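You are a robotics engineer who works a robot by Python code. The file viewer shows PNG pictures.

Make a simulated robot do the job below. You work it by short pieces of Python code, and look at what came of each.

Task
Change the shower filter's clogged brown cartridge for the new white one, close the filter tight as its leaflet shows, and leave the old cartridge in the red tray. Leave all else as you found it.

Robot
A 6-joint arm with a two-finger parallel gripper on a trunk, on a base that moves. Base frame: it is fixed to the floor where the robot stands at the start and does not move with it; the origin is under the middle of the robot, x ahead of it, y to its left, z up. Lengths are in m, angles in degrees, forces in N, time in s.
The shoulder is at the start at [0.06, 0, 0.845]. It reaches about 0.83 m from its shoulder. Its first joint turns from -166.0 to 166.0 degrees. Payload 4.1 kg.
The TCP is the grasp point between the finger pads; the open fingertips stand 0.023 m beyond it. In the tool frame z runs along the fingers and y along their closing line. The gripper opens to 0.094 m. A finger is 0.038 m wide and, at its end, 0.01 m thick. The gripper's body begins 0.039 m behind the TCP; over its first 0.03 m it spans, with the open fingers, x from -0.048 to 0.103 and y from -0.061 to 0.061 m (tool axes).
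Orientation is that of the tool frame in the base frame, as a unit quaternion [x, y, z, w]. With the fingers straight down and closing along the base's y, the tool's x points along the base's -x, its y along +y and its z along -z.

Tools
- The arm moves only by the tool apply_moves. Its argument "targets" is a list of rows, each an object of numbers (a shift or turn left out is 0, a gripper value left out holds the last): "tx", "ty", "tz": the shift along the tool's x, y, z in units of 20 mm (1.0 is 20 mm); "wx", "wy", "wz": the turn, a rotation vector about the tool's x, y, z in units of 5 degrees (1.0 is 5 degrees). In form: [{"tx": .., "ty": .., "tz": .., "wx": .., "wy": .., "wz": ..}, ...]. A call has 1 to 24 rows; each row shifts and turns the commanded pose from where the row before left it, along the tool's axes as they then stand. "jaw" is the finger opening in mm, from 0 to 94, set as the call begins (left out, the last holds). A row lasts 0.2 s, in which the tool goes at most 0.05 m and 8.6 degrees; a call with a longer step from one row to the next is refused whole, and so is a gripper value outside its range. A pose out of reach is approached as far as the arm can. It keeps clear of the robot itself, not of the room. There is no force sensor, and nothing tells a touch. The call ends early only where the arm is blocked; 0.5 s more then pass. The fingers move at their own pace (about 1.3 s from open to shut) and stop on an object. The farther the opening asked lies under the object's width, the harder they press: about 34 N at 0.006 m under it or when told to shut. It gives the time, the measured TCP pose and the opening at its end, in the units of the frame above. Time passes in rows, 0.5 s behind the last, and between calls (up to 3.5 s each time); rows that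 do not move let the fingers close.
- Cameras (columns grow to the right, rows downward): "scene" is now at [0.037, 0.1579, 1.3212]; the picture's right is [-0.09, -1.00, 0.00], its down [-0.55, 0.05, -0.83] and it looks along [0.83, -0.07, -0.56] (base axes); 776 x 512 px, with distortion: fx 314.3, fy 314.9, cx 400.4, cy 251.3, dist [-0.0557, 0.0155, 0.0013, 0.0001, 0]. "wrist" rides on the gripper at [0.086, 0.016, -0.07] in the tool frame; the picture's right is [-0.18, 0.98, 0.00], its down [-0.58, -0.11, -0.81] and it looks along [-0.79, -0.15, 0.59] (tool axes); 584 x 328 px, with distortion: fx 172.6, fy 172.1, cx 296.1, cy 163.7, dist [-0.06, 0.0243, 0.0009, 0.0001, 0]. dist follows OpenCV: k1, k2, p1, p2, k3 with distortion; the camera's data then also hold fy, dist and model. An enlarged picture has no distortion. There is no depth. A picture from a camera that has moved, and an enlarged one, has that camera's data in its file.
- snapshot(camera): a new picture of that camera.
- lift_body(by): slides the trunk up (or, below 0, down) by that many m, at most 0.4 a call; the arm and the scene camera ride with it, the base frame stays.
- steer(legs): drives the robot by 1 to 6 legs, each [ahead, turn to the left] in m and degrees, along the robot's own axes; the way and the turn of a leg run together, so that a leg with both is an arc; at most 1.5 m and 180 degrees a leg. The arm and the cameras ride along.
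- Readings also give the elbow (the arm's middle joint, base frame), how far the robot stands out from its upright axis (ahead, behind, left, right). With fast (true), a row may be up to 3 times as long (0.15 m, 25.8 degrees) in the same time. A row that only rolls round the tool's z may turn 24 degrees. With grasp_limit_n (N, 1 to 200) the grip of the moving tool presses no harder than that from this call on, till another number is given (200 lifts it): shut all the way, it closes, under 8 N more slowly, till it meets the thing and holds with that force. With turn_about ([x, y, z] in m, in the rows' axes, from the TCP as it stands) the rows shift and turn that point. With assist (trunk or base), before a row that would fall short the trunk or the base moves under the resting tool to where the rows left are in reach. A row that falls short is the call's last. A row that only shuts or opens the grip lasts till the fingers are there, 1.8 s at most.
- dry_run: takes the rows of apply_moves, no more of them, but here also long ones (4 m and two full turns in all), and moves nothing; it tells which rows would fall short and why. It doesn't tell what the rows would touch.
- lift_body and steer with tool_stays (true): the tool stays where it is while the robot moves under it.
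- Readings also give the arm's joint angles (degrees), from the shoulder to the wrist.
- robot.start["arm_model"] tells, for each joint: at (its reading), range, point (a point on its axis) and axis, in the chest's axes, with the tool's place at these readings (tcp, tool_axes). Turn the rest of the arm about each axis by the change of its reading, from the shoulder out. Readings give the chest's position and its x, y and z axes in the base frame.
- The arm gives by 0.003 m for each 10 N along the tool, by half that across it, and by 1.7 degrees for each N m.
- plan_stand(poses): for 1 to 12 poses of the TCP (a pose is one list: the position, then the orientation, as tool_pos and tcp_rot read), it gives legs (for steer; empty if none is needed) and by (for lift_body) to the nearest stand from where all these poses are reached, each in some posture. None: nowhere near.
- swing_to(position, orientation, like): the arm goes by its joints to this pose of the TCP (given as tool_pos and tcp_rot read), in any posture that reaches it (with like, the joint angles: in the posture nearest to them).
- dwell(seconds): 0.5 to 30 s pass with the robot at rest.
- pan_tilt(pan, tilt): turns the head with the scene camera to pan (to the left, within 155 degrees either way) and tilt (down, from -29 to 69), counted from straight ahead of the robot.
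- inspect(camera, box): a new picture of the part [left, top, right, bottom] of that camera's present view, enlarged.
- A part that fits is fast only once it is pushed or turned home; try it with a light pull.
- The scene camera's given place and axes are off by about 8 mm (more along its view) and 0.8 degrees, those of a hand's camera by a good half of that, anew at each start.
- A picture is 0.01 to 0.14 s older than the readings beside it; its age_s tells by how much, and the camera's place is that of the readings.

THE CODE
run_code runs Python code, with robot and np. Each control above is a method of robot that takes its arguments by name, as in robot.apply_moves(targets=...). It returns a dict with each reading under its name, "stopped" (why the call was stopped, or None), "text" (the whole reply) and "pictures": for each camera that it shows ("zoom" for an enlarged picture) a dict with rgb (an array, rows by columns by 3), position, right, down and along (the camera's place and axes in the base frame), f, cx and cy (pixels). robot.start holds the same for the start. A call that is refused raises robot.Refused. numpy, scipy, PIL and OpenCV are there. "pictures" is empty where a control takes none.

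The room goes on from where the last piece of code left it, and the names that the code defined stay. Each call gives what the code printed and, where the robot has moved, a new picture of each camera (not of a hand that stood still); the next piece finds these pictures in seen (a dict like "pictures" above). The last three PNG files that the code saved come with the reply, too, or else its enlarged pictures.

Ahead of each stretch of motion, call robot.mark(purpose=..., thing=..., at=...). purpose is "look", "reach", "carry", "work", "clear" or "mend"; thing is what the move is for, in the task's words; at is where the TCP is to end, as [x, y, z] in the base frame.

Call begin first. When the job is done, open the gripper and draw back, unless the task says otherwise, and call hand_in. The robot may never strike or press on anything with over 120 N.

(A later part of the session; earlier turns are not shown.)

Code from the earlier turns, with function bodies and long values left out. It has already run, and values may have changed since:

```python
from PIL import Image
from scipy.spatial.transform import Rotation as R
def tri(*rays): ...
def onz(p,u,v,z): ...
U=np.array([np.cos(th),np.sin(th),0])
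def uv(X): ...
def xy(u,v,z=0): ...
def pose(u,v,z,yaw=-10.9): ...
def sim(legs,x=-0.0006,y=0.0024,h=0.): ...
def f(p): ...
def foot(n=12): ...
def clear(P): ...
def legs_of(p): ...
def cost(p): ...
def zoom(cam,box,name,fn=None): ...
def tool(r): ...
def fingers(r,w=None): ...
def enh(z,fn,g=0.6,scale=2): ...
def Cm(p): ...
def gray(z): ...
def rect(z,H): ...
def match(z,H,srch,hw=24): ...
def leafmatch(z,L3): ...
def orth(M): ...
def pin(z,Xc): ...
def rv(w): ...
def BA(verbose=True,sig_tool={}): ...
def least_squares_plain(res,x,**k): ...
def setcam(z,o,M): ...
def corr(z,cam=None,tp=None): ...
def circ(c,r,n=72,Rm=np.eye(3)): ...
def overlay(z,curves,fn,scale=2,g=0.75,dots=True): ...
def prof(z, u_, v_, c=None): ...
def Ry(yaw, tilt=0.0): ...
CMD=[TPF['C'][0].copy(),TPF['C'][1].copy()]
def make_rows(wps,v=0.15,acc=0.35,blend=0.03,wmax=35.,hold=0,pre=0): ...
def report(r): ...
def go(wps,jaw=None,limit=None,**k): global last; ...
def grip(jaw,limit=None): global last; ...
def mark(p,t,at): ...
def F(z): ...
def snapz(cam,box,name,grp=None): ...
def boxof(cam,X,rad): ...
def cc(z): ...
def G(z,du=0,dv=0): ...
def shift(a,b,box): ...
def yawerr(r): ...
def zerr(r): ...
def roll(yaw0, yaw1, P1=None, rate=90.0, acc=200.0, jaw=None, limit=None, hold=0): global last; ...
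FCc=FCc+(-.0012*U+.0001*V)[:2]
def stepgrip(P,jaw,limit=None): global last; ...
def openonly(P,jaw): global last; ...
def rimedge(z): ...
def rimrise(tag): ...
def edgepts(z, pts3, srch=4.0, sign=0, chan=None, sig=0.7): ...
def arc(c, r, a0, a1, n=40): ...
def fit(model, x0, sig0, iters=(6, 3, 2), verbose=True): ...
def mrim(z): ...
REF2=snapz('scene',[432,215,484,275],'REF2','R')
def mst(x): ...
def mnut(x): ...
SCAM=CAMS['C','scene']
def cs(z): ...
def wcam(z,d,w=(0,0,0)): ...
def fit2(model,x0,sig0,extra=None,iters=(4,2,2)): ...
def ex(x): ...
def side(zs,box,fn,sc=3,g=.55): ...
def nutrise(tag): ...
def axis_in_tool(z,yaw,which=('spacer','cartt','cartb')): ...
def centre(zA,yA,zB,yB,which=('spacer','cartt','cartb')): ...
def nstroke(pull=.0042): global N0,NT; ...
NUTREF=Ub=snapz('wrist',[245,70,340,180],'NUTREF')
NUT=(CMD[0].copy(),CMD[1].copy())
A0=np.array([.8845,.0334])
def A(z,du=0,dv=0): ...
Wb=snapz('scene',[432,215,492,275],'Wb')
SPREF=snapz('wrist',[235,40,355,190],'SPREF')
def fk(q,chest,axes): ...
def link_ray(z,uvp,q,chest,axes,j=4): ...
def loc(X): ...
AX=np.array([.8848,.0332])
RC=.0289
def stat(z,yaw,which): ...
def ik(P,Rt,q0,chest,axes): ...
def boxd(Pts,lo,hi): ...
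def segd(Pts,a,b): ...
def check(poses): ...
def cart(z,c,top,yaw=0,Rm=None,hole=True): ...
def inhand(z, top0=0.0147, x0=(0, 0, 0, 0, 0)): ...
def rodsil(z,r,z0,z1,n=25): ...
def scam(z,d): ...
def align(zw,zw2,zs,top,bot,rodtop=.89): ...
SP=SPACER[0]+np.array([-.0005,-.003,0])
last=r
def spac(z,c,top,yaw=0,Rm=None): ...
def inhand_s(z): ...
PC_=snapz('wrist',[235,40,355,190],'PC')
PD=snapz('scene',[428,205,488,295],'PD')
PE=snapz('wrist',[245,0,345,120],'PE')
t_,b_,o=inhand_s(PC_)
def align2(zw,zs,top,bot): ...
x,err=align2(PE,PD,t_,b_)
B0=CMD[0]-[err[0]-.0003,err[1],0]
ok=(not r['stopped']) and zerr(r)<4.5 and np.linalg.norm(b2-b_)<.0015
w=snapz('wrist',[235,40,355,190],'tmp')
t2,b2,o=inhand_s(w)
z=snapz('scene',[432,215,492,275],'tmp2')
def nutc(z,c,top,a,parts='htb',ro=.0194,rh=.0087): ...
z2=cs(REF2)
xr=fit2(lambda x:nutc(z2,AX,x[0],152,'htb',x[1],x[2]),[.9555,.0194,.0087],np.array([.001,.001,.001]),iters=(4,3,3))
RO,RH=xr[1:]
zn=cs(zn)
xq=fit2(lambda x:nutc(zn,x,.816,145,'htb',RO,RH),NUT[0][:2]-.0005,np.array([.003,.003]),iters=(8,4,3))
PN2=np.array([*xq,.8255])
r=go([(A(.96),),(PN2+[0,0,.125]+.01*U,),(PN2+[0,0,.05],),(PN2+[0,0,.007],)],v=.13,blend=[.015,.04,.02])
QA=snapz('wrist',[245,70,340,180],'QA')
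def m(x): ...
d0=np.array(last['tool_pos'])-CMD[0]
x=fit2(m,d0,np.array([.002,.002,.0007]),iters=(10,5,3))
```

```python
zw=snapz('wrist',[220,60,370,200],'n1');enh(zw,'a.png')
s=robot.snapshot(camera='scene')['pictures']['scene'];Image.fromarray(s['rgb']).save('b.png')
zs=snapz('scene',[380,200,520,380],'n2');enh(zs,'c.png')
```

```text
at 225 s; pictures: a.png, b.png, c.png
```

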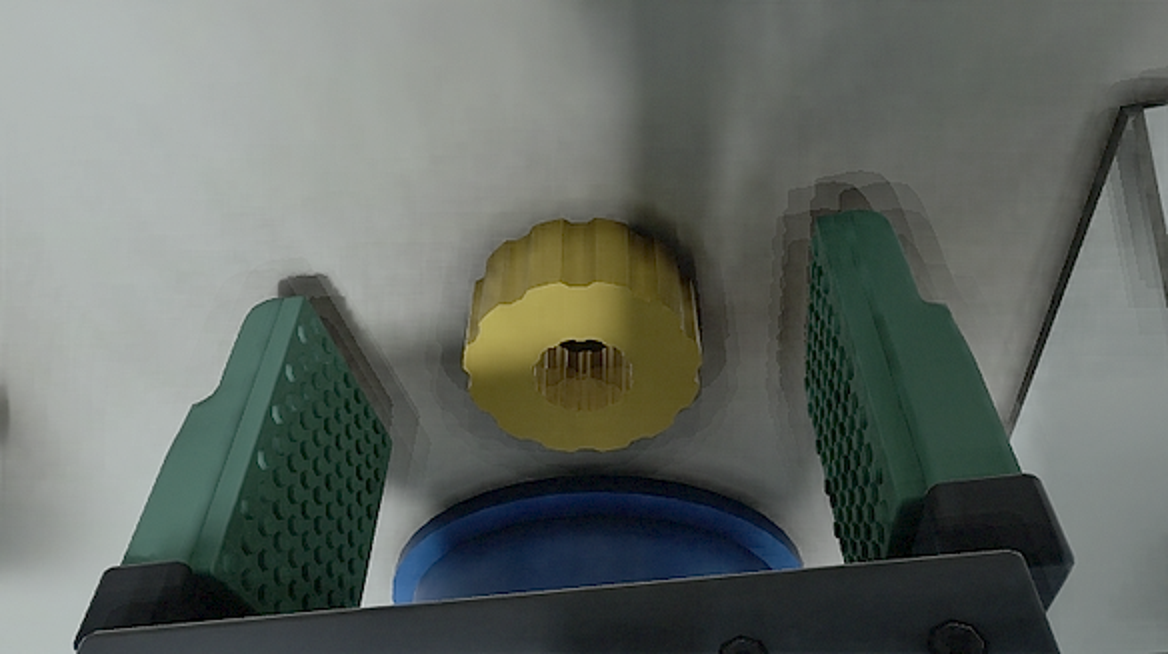

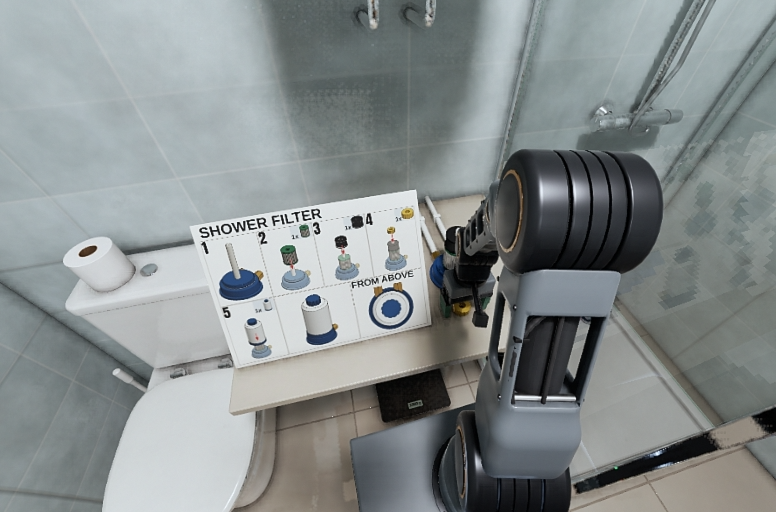

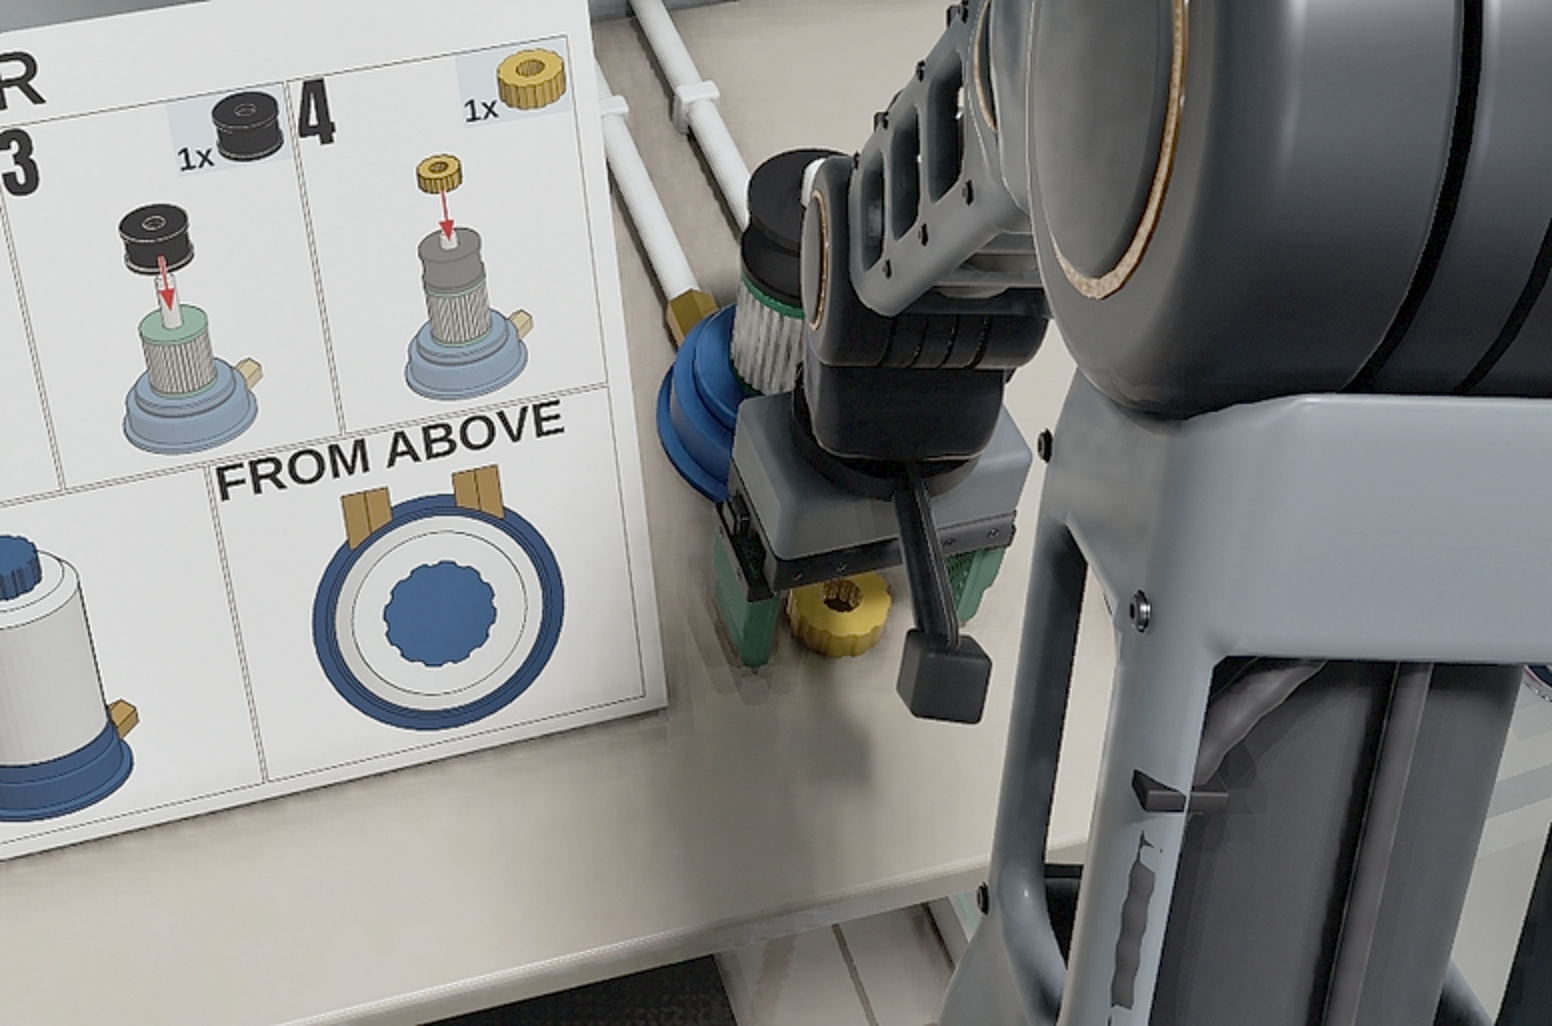

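```python
Pg=np.array([xq[0]+.0019,xq[1]+.0014,.8256])
mark('reach','yellow nut',Pg)
go([(Pg,)],v=.025,jaw=56)
grip(0)
Ng=snapz('wrist',[245,70,340,180],'ng')
side([NUTREF,Ng],(0,0,Ng['rgb'].shape[1],Ng['rgb'].shape[0]),'a.png',sc=1)
print(Ng['rgb'].shape, shift(NUTREF,Ng,(240,120,340,165)))
```

```text
t 225.7 cmd [0.7863 0.069  0.8256] uv [0.759  0.2164 0.8256] meas-cmd mm [-0.8 -2.2  1. ] deg [-0.24 -0.09  0.35] jaw 0.0565 q [17.0, 16.5, 0.0, 130.1, -0.4, 33.4, -15.2] chest z 0.976 stopped None
t 226.7 cmd [0.7863 0.069  0.8256] uv [0.759  0.2164 0.8256] meas-cmd mm [-0.7 -2.2  0.9] deg [-0.24 -0.09  0.35] jaw 0.0361 q [17.0, 16.5, 0.0, 130.1, -0.4, 33.4, -15.2] chest z 0.976 stopped None
(327, 584, 3) [-3.29  4.69  0.64]
at 227 s; pictures: scene, wrist, a.png
```

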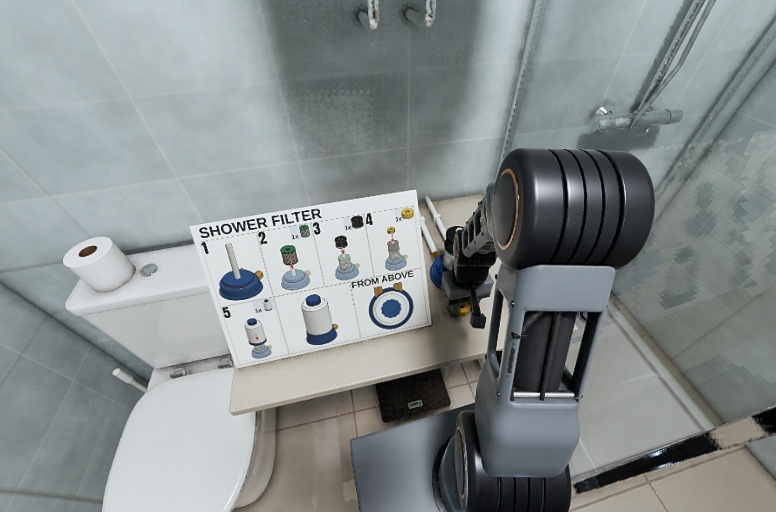

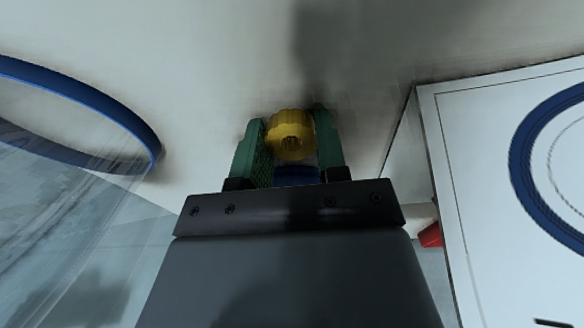

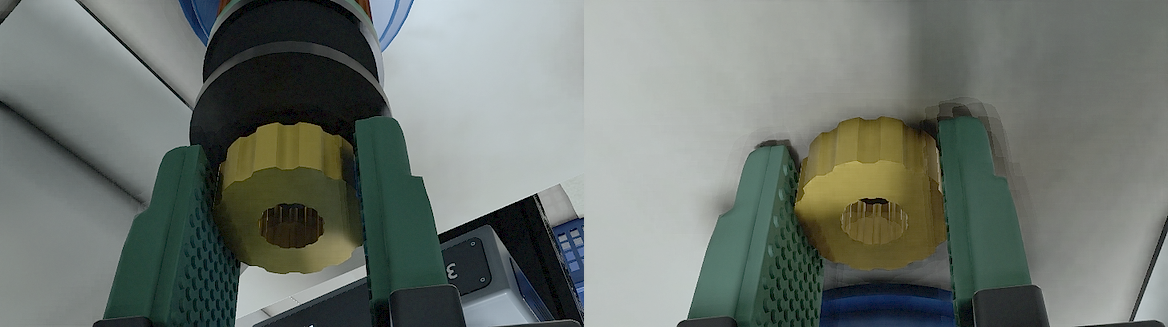

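```python
def nutinhand(z,top0=.0095,fn=None):
    # nut pose in a virtual frame: tool at yaw 0 at origin
    zz=dict(z);zz['tp']=(np.zeros(3),Ry(0));w=wcam(zz,np.zeros(3))
    def m(x): return nutc(w,x[:2],x[2],180,'htfb',RO,RH)
    x=fit2(m,[0,0,-top0],np.array([.004,.004,.004]),iters=(7,4,2,2))
    if fn: overlay(w,[c for _,c in m(x)],fn,g=.6)
    return x
xr=nutinhand(NUTREF,fn='a.png');xg=nutinhand(Ng,fn='b.png')
print('ref',(xr*1e3).round(2),'now',(xg*1e3).round(2))
print(A0,FCc,AX, Ry(0))
```

```text
ref [ 0.59 -0.21 -9.94] now [ -0.8    0.07 -10.28]
[0.8845 0.0334] [0.8845 0.0325] [0.8848 0.0332] [[-0.982   0.1891  0.    ]
 [ 0.1891  0.982   0.    ]
 [ 0.      0.     -1.    ]]
at 227 s; pictures: a.png, b.png
```

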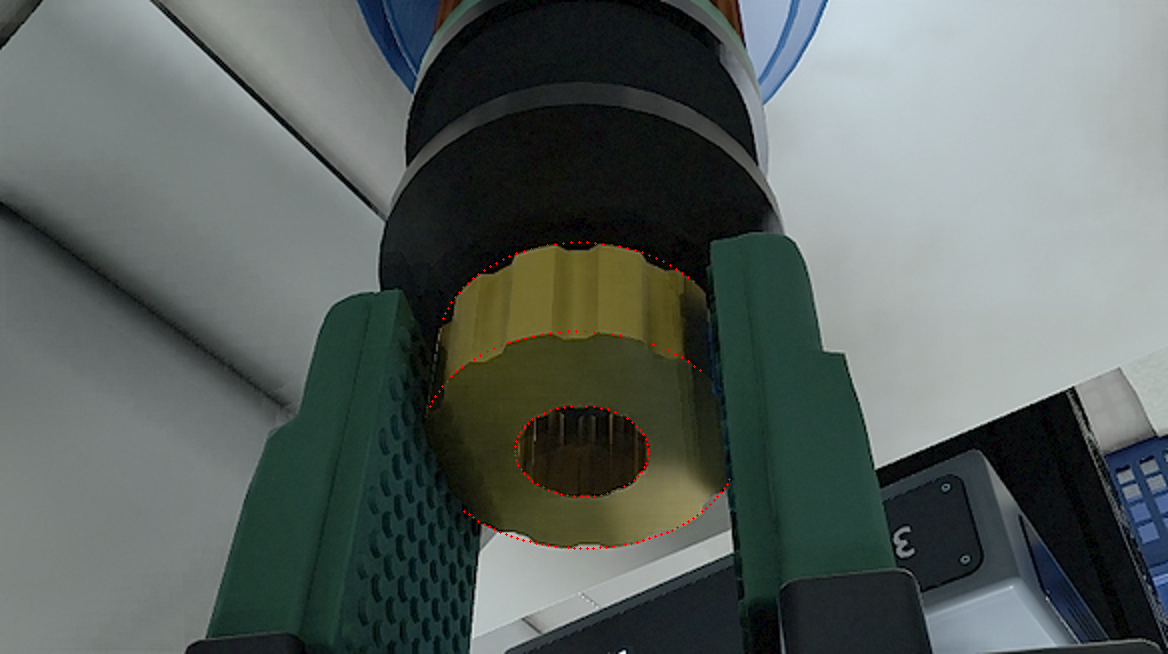

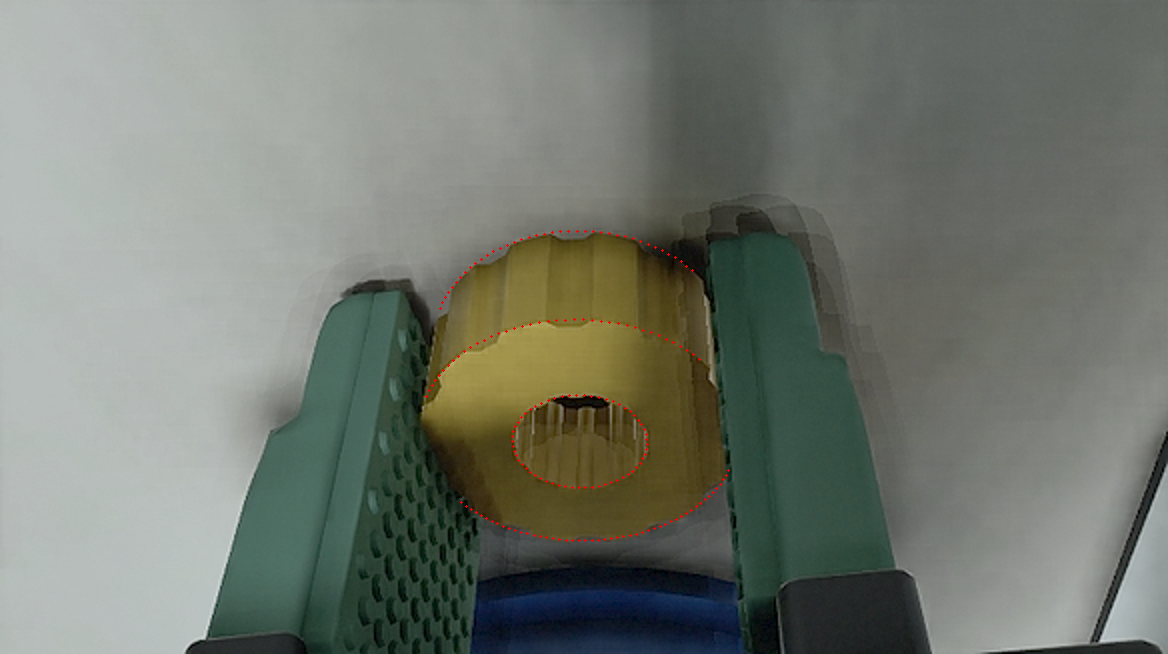

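```python
NT=np.array([-.0008,.0001,-.0103])   # nut top centre in yaw-0 axes
Rc=Ry(154)@Ry(0).T
Ph=np.r_[AX-(Rc@NT)[:2],.9875]
wp=[(xy(.760,.213,.86),Ry(0)),(xy(.772,.195,.945),Ry(25)),(xy(.80,.190,1.003),Ry(75)),(np.r_[Ph[:2],1.003],Ry(140)),(Ph,Ry(154))]
rows,poses=make_rows(wp,v=.12,wmax=42,blend=[.02,.04,.03,.015])
print(len(rows));check(poses[::2]+poses[-1:])
for P,Rt in poses: print(uv(P).round(3), round(float(np.degrees(R.from_matrix(Rt@Ry(0).T).as_rotvec()[2])),1))
```

```text
23
[0.759 0.216 0.832] err 6e-15 body 0.017 wrist 0.036 forearm 0.070 elbow 0.216 elbow at [0.55 0.27 1.27] [ 17.  16.   0. 130.   0.  34. -15.]
[0.762 0.21  0.874] err 2e-15 body 0.020 wrist 0.051 forearm 0.088 elbow 0.244 elbow at [0.52 0.28 1.28] [ 18.  10.   0. 128.   0.  42. -20.]
[0.768 0.201 0.918] err 4e-15 body 0.021 wrist 0.068 forearm 0.106 elbow 0.267 elbow at [0.5  0.28 1.28] [ 19.   6.   0. 123.   0.  50. -34.]
[0.776 0.195 0.951] err 2e-15 body 0.029 wrist 0.079 forearm 0.118 elbow 0.279 elbow at [0.49 0.29 1.28] [ 19.   5.   0. 119.   0.  56. -49.]
[0.785 0.193 0.972] err 1e-15 body 0.046 wrist 0.082 forearm 0.122 elbow 0.282 elbow at [0.49 0.29 1.28] [ 19.   4.   0. 115.   0.  60. -65.]
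[0.794 0.191 0.99 ] err 1e-15 body 0.058 wrist 0.085 forearm 0.128 elbow 0.283 elbow at [0.49 0.29 1.28] [ 19.   5.   0. 112.   0.  64. -81.]
[0.805 0.191 1.002] err 1e-15 body 0.058 wrist 0.082 forearm 0.130 elbow 0.280 elbow at [0.5  0.28 1.28] [ 19.   6.   0. 108.   0.  66. -97.]
[0.82  0.193 1.003] err 2e-15 body 0.046 wrist 0.072 forearm 0.123 elbow 0.268 elbow at [0.51 0.28 1.28] [  18.    8.    0.  105.    0.   67. -112.]
[0.836 0.196 1.003] err 2e-15 body 0.030 wrist 0.063 forearm 0.116 elbow 0.256 elbow at [0.52 0.28 1.28] [  17.   11.    0.  102.    0.   67. -128.]
[0.851 0.198 1.003] err 1e-16 body 0.020 wrist 0.055 forearm 0.110 elbow 0.244 elbow at [0.54 0.28 1.27] [  16.   13.    0.   99.    0.   68. -143.]
[0.862 0.2   0.997] err 3e-15 body 0.016 wrist 0.049 forearm 0.102 elbow 0.233 elbow at [0.55 0.28 1.27] [  15.   15.    0.   97.    0.   68. -159.]
[0.862 0.2   0.988] err 2e-15 body 0.018 wrist 0.045 forearm 0.095 elbow 0.229 elbow at [0.55 0.28 1.27] [  15.   16.    0.   98.    0.   66. -168.]
[0.862 0.2   0.988] err 2e-16 body 0.018 wrist 0.045 forearm 0.095 elbow 0.229 elbow at [0.55 0.28 1.27] [  15.   16.    0.   98.    0.   66. -168.]
[0.759 0.216 0.832] -0.0
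[0.76  0.214 0.851] -0.0
[0.762 0.21  0.874] 4.1
[0.765 0.205 0.896] 10.7
[0.768 0.201 0.918] 17.2
[0.772 0.197 0.937] 23.8
[0.776 0.195 0.951] 31.7
[0.78  0.194 0.962] 39.8
[0.785 0.193 0.972] 47.9
[0.789 0.192 0.981] 56.0
[0.794 0.191 0.99 ] 64.1
[0.799 0.191 0.998] 72.1
[0.805 0.191 1.002] 80.2
[0.813 0.192 1.003] 88.3
[0.82  0.193 1.003] 96.4
[0.828 0.195 1.003] 104.5
[0.836 0.196 1.003] 112.6
[0.843 0.197 1.003] 120.7
[0.851 0.198 1.003] 128.8
[0.859 0.2   1.003] 136.9
[0.862 0.2   0.997] 145.0
[0.862 0.2   0.99 ] 151.7
[0.862 0.2   0.988] 154.0
at 227 s; pictures: none, as the robot has not moved
```

```python
mark('carry','yellow nut',Ph)
go(wp,v=.12,wmax=42,blend=[.02,.04,.03,.015])
Hw=snapz('wrist',[230,20,350,180],'h1');Hs=snapz('scene',[425,195,495,305],'h2')
enh(Hw,'a.png');enh(Hs,'b.png',scale=1)
```

```text
t 231.8 cmd [0.8841 0.0336 0.9875] uv [0.8618 0.2002 0.9875] meas-cmd mm [-2.9 -0.2  1.7] deg [ 0.07 -0.14  0.43] jaw 0.0361 q [15.6, 15.5, 0.0, 98.0, 0.1, 66.3, -168.3] chest z 0.976 stopped None
at 232 s; pictures: scene, wrist, a.png, b.png
```

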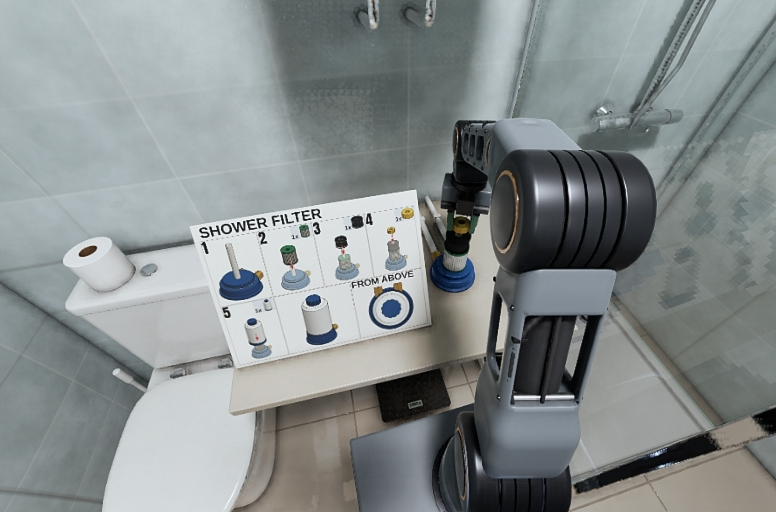

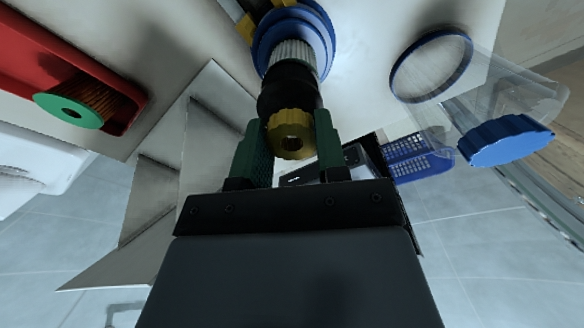

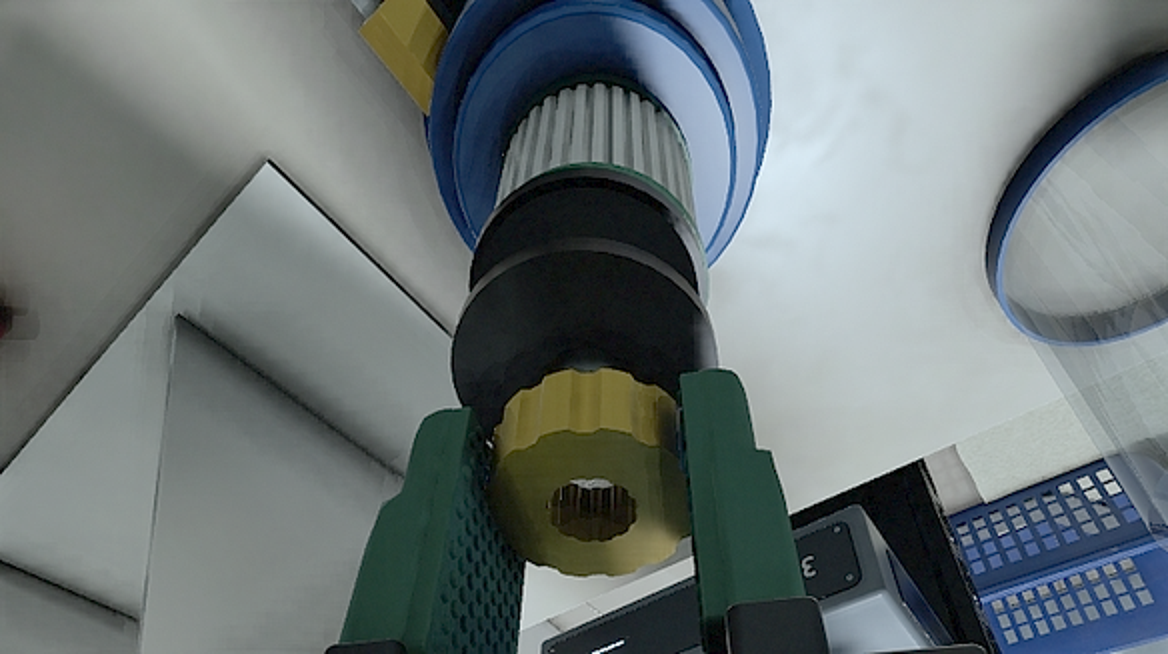

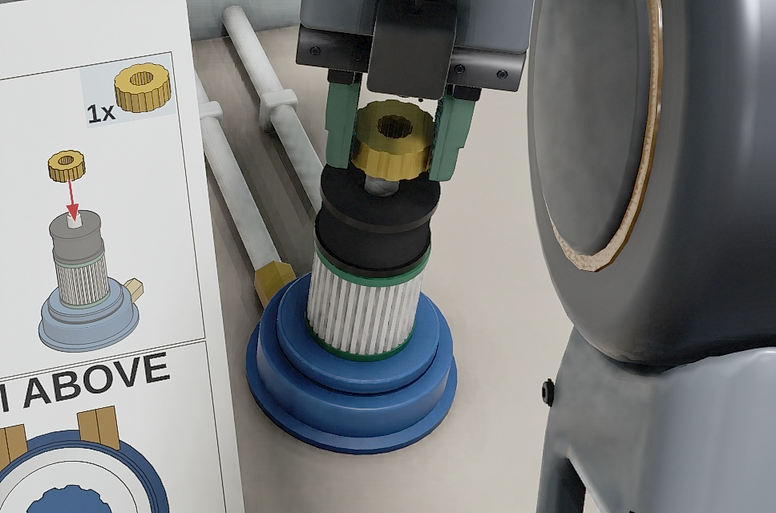

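```python
Hn=snapz('wrist',[245,70,340,180],'h3');NT=nutinhand(Hn);print('nut in hand',(NT*1e3).round(2))
def alignnut(zw,zs,yaw,NT,which=('spacer','cartt','cartb')):
    Rc=CMD[1]@Ry(0).T
    def m(x):
        w,s=wcam(zw,x[:3],x[3:6]),setcam(zs,SCAM[0]+x[6:9],SCAM[1]);T=CMD[0]+x[:3]+rv(x[3:6])@Rc@NT;c=lambda h:[*AX,h]
        a=stat(w,yaw,which)+[(w,arc(c(.8001),.0578,180+yaw+35,180+yaw+100))]
        b=[(s,arc(c(.8001),.0578,70,235)),(s,arc(c(.8985),RC,85,225)),(s,arc(c(.9394),RC,70,240))]+nutc(s,T[:2],T[2],152,'hfb',RO,RH)
        return a+b
    d0=np.array(last['tool_pos'])-CMD[0];w0=R.from_matrix(tool(last)[1].as_matrix()@CMD[1].T).as_rotvec()
    x=fit2(m,[*d0,*w0,0,0,0],np.array([.0015,.0015,.0015,.003,.003,.003,.0005,.0005,.0005]),iters=(5,3,2))
    B=CMD[0]+x[:3]+rv(x[3:6])@Rc@(NT-[0,0,.016]);print('fit',(x*1e3).round(2),'\nbore bottom - rod top mm',((B-[*AX,.9538])*1e3).round(2))
    mm=m(x);k=len(which)+1;overlay(mm[0][0],[c for _,c in mm[:k]],'a.png',g=.6);overlay(mm[k][0],[c for _,c in mm[k:]],'b.png',g=.6)
    return x,B-[*AX,.9538]
x,e=alignnut(Hw,Hs,154,NT)
```

```text
nut in hand [ -0.78   0.1  -10.29]
fit [-1.67 -0.91  0.66 -1.77  2.23  7.45  0.21 -0.35 -0.01] 
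bore bottom - rod top mm [-1.75 -0.94  8.07]
at 232 s; pictures: a.png, b.png
```

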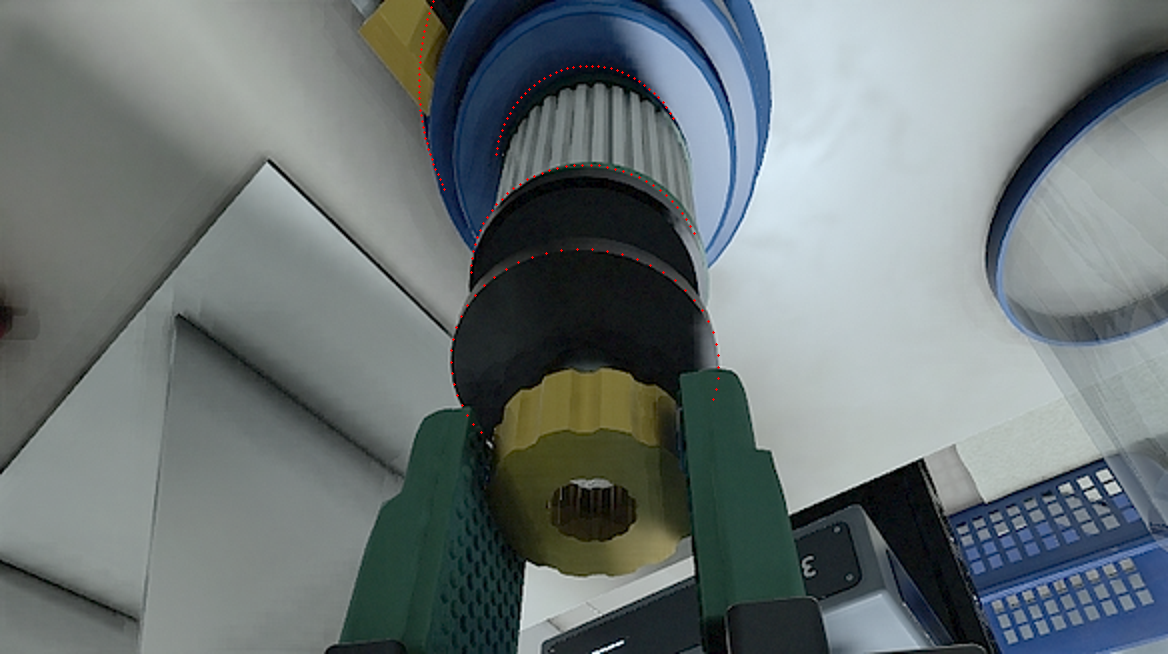

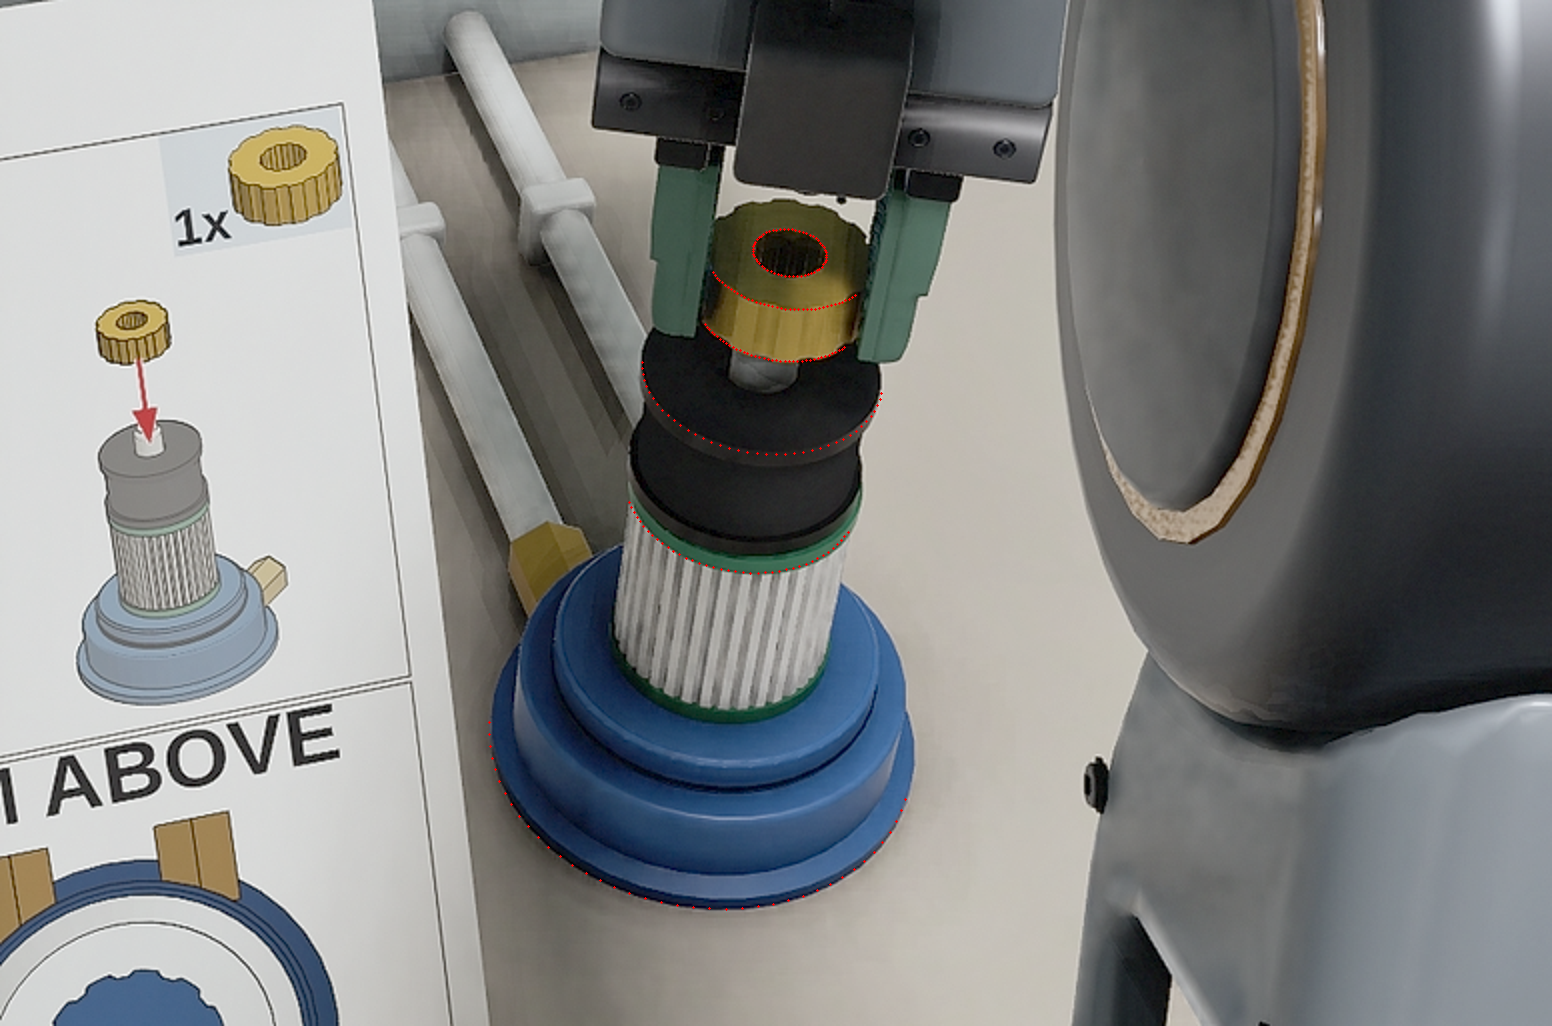

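```python
Pn=CMD[0]-np.r_[e[:2],0]
P1=np.r_[Pn[:2],.9835];P2=np.r_[Pn[:2],.9700]
mark('carry','yellow nut',P2)
go([(P1,),(P2,)],v=.02,blend=.002)
Hw=snapz('wrist',[230,20,350,180],'h1');Hs=snapz('scene',[425,195,495,305],'h2');Hn2=snapz('wrist',[245,70,340,180],'h3')
NT=nutinhand(Hn2);print('nut in hand',(NT*1e3).round(2))
x,e=alignnut(Hw,Hs,154,NT)
```

```text
t 233.0 cmd [0.8859 0.0346 0.97  ] uv [0.8634 0.2015 0.97  ] meas-cmd mm [-2.4 -1.1  1.6] deg [ 0.07 -0.15  0.28] jaw 0.0361 q [15.4, 16.7, 0.0, 99.3, 0.1, 63.9, -168.0] chest z 0.976 stopped None
nut in hand [ -0.73   0.11 -10.36]
fit [-2.09 -1.12  2.25 -0.97  1.19  4.93 -0.07 -0.68  0.01] 
bore bottom - rod top mm [-0.44 -0.17 -7.91]
at 233 s; pictures: scene, wrist, a.png, b.png
```

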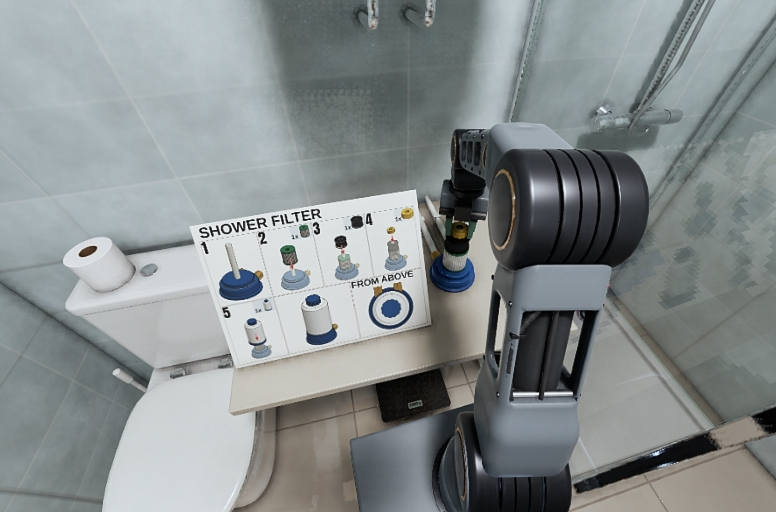

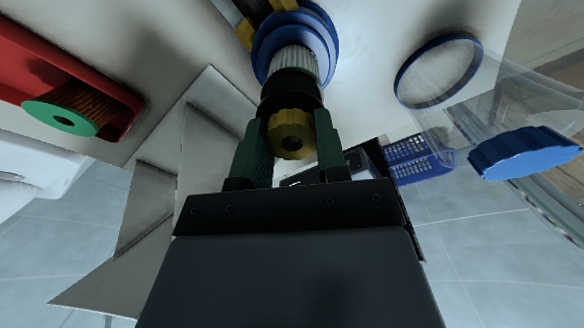

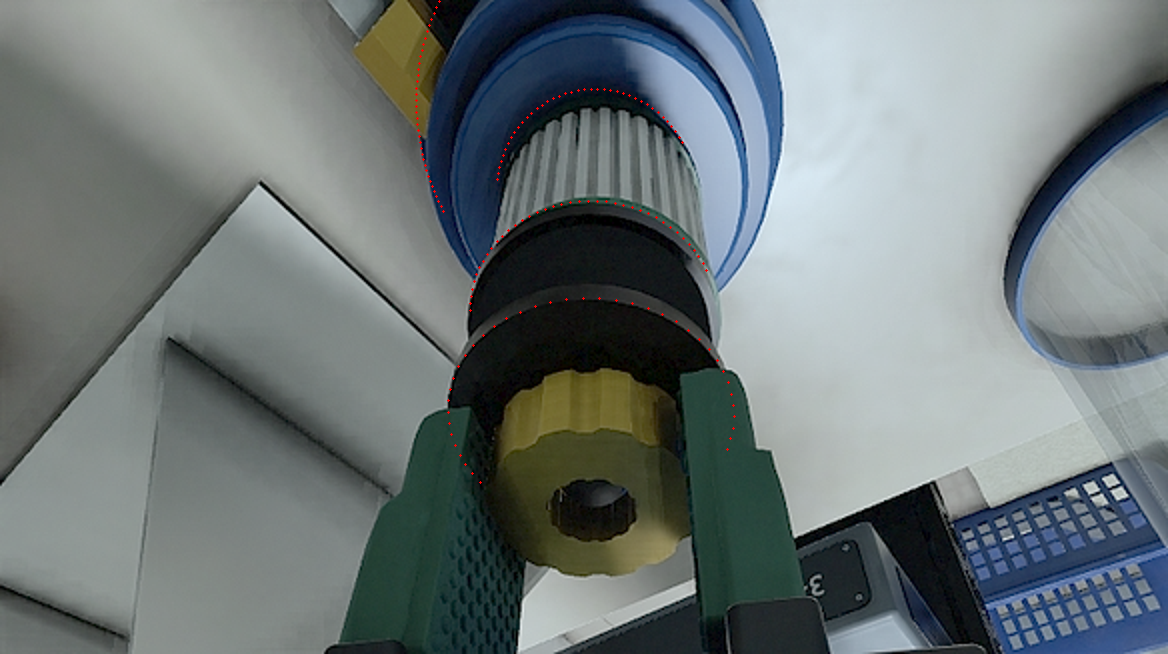

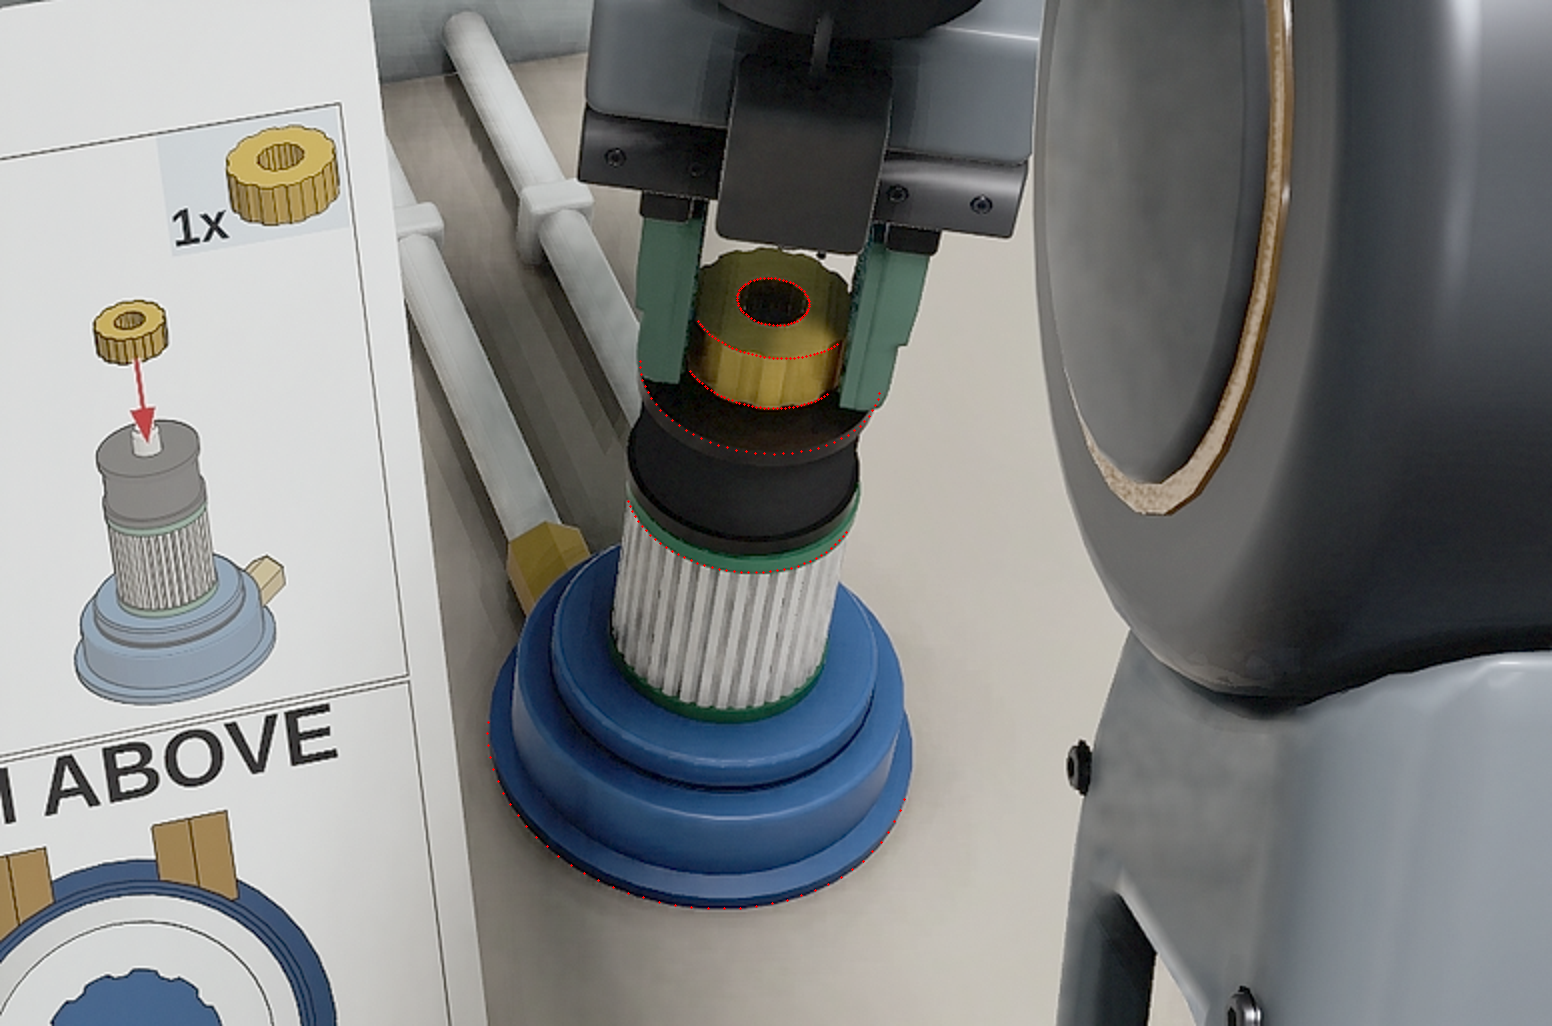

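```python
Pn=CMD[0]-np.r_[e[:2],0]*.5
d=(Ry(154)@Ry(0).T@NT-Ry(-40)@Ry(0).T@NT);d[2]=0
Pe=np.r_[Pn[:2],.9662]+d
mark('work','yellow nut',Pe)
go([(np.r_[Pn[:2],.9675],)],v=.01)
roll(154,-40,Pe,rate=90)
def nuttop(tag):
    # height of the nut's top from the scene camera
    z=snapz('scene',[425,195,495,305],tag);c=lambda h:[*AX,h]
    def m(x):
        s=setcam(z,SCAM[0]+x[1:4],SCAM[1])
        return [(s,arc(c(.8001),.0578,70,235)),(s,arc(c(.8985),RC,85,225))]+nutc(s,AX,x[0],152,'hfb',RO,RH)
    return z,m
Hw=snapz('wrist',[230,20,350,180],'h1');Hs=snapz('scene',[425,195,495,305],'h2');Hn2=snapz('wrist',[245,70,340,180],'h3')
NT=nutinhand(Hn2);print('nut in hand',(NT*1e3).round(2))
enh(Hw,'a.png');enh(Hs,'b.png',scale=1)
```

```text
t 233.4 cmd [0.8861 0.0347 0.9675] uv [0.8636 0.2016 0.9675] meas-cmd mm [-2.6 -1.2  4.1] deg [ 0.07 -0.15  0.28] jaw 0.0361 q [15.4, 16.7, 0.0, 99.3, 0.1, 63.9, -168.0] chest z 0.976 stopped None
t 236.5 cmd [0.8872 0.0337 0.9662] uv [0.8648 0.2009 0.9662] meas-cmd mm [-3.7 -0.7  4.6] deg [-0.    0.26  0.74] jaw 0.0361 q [15.3, 17.2, 0.0, 98.8, -0.2, 64.2, 25.7] chest z 0.9752 stopped None
nut in hand [ -0.74   0.03 -10.37]
at 237 s; pictures: scene, wrist, a.png, b.png
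```

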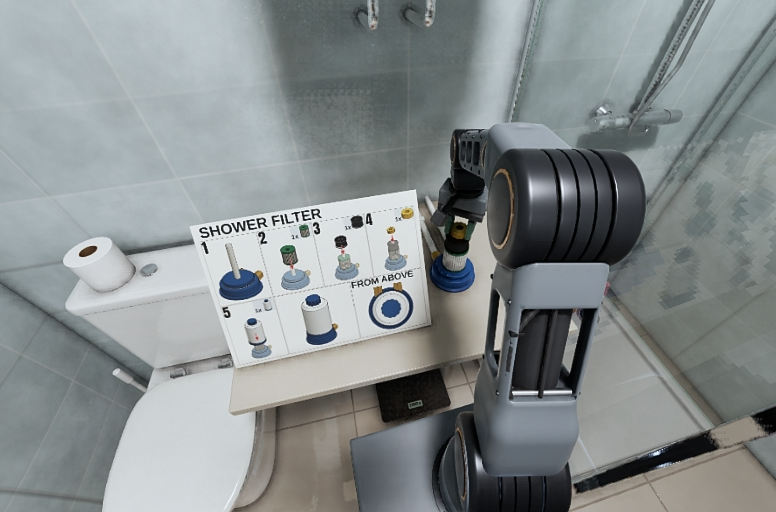

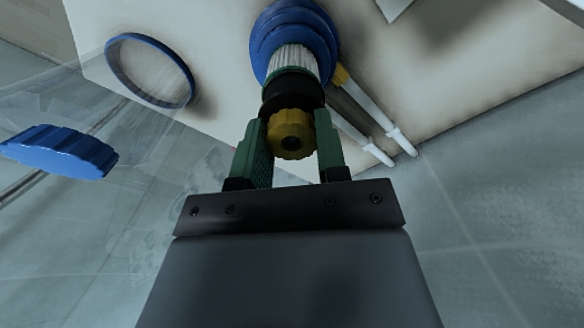

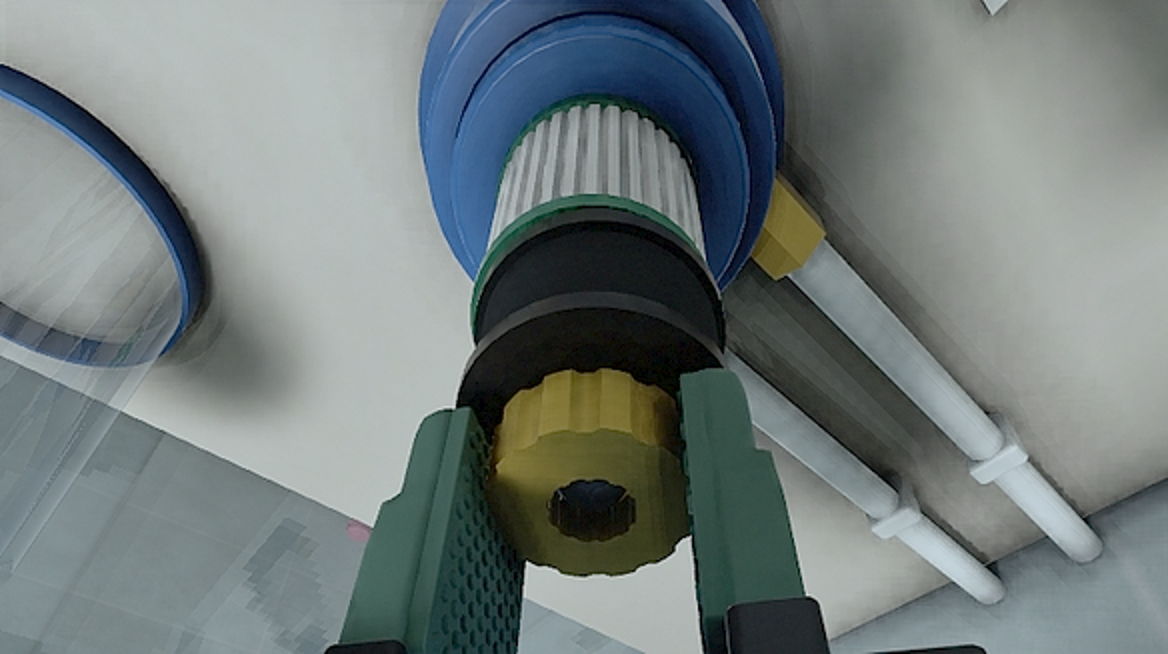

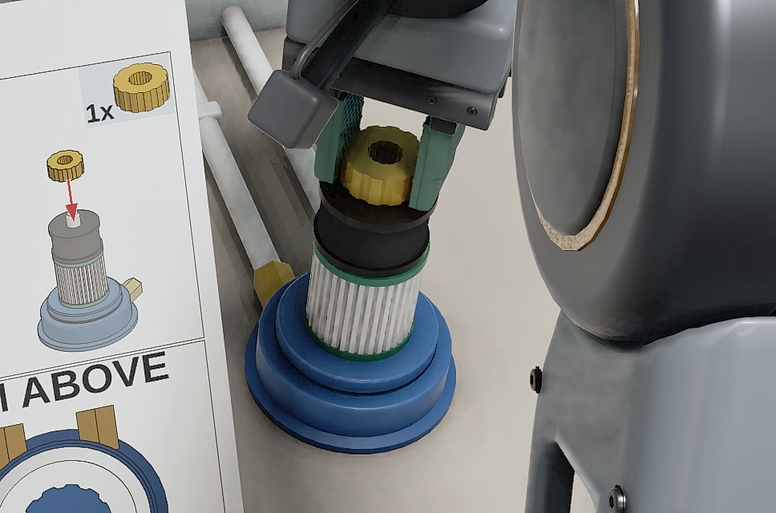

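```python
def nutz(z,z0,fn=None):
    c=lambda h:[*AX,h]
    def m(x):
        s=setcam(z,SCAM[0]+x[1:4],SCAM[1])
        return [(s,arc(c(.8001),.0578,70,235)),(s,arc(c(.8985),RC,85,225))]+nutc(s,AX+x[4:6],x[0],152,'hfb',RO,RH)
    x=fit2(m,[z0,0,0,0,0,0],np.array([.004,.001,.001,.001,.0002,.0002]),iters=(5,3,2))
    if fn: mm=m(x);overlay(mm[0][0],[c for _,c in mm],fn,g=.6)
    print('nut top above tight mm',round((x[0]-.9553)*1e3,2),(x[1:]*1e3).round(2));return x[0]
nutz(Hs,.961,'b.png');nutz(REF2,.9553,'a.png')
x,e=alignnut(Hw,Hs,-40,NT)
```

```text
nut top above tight mm 5.65 [-0.31 -0.38  0.5   0.05  0.05]
nut top above tight mm 0.04 [ 0.19 -0.17 -0.14 -0.   -0.01]
fit [-1.4  -1.11  4.57  0.5   3.27 12.95 -0.13 -0.52  0.11] 
bore bottom - rod top mm [ 0.35 -0.11 -9.4 ]
at 237 s; pictures: a.png, b.png
```

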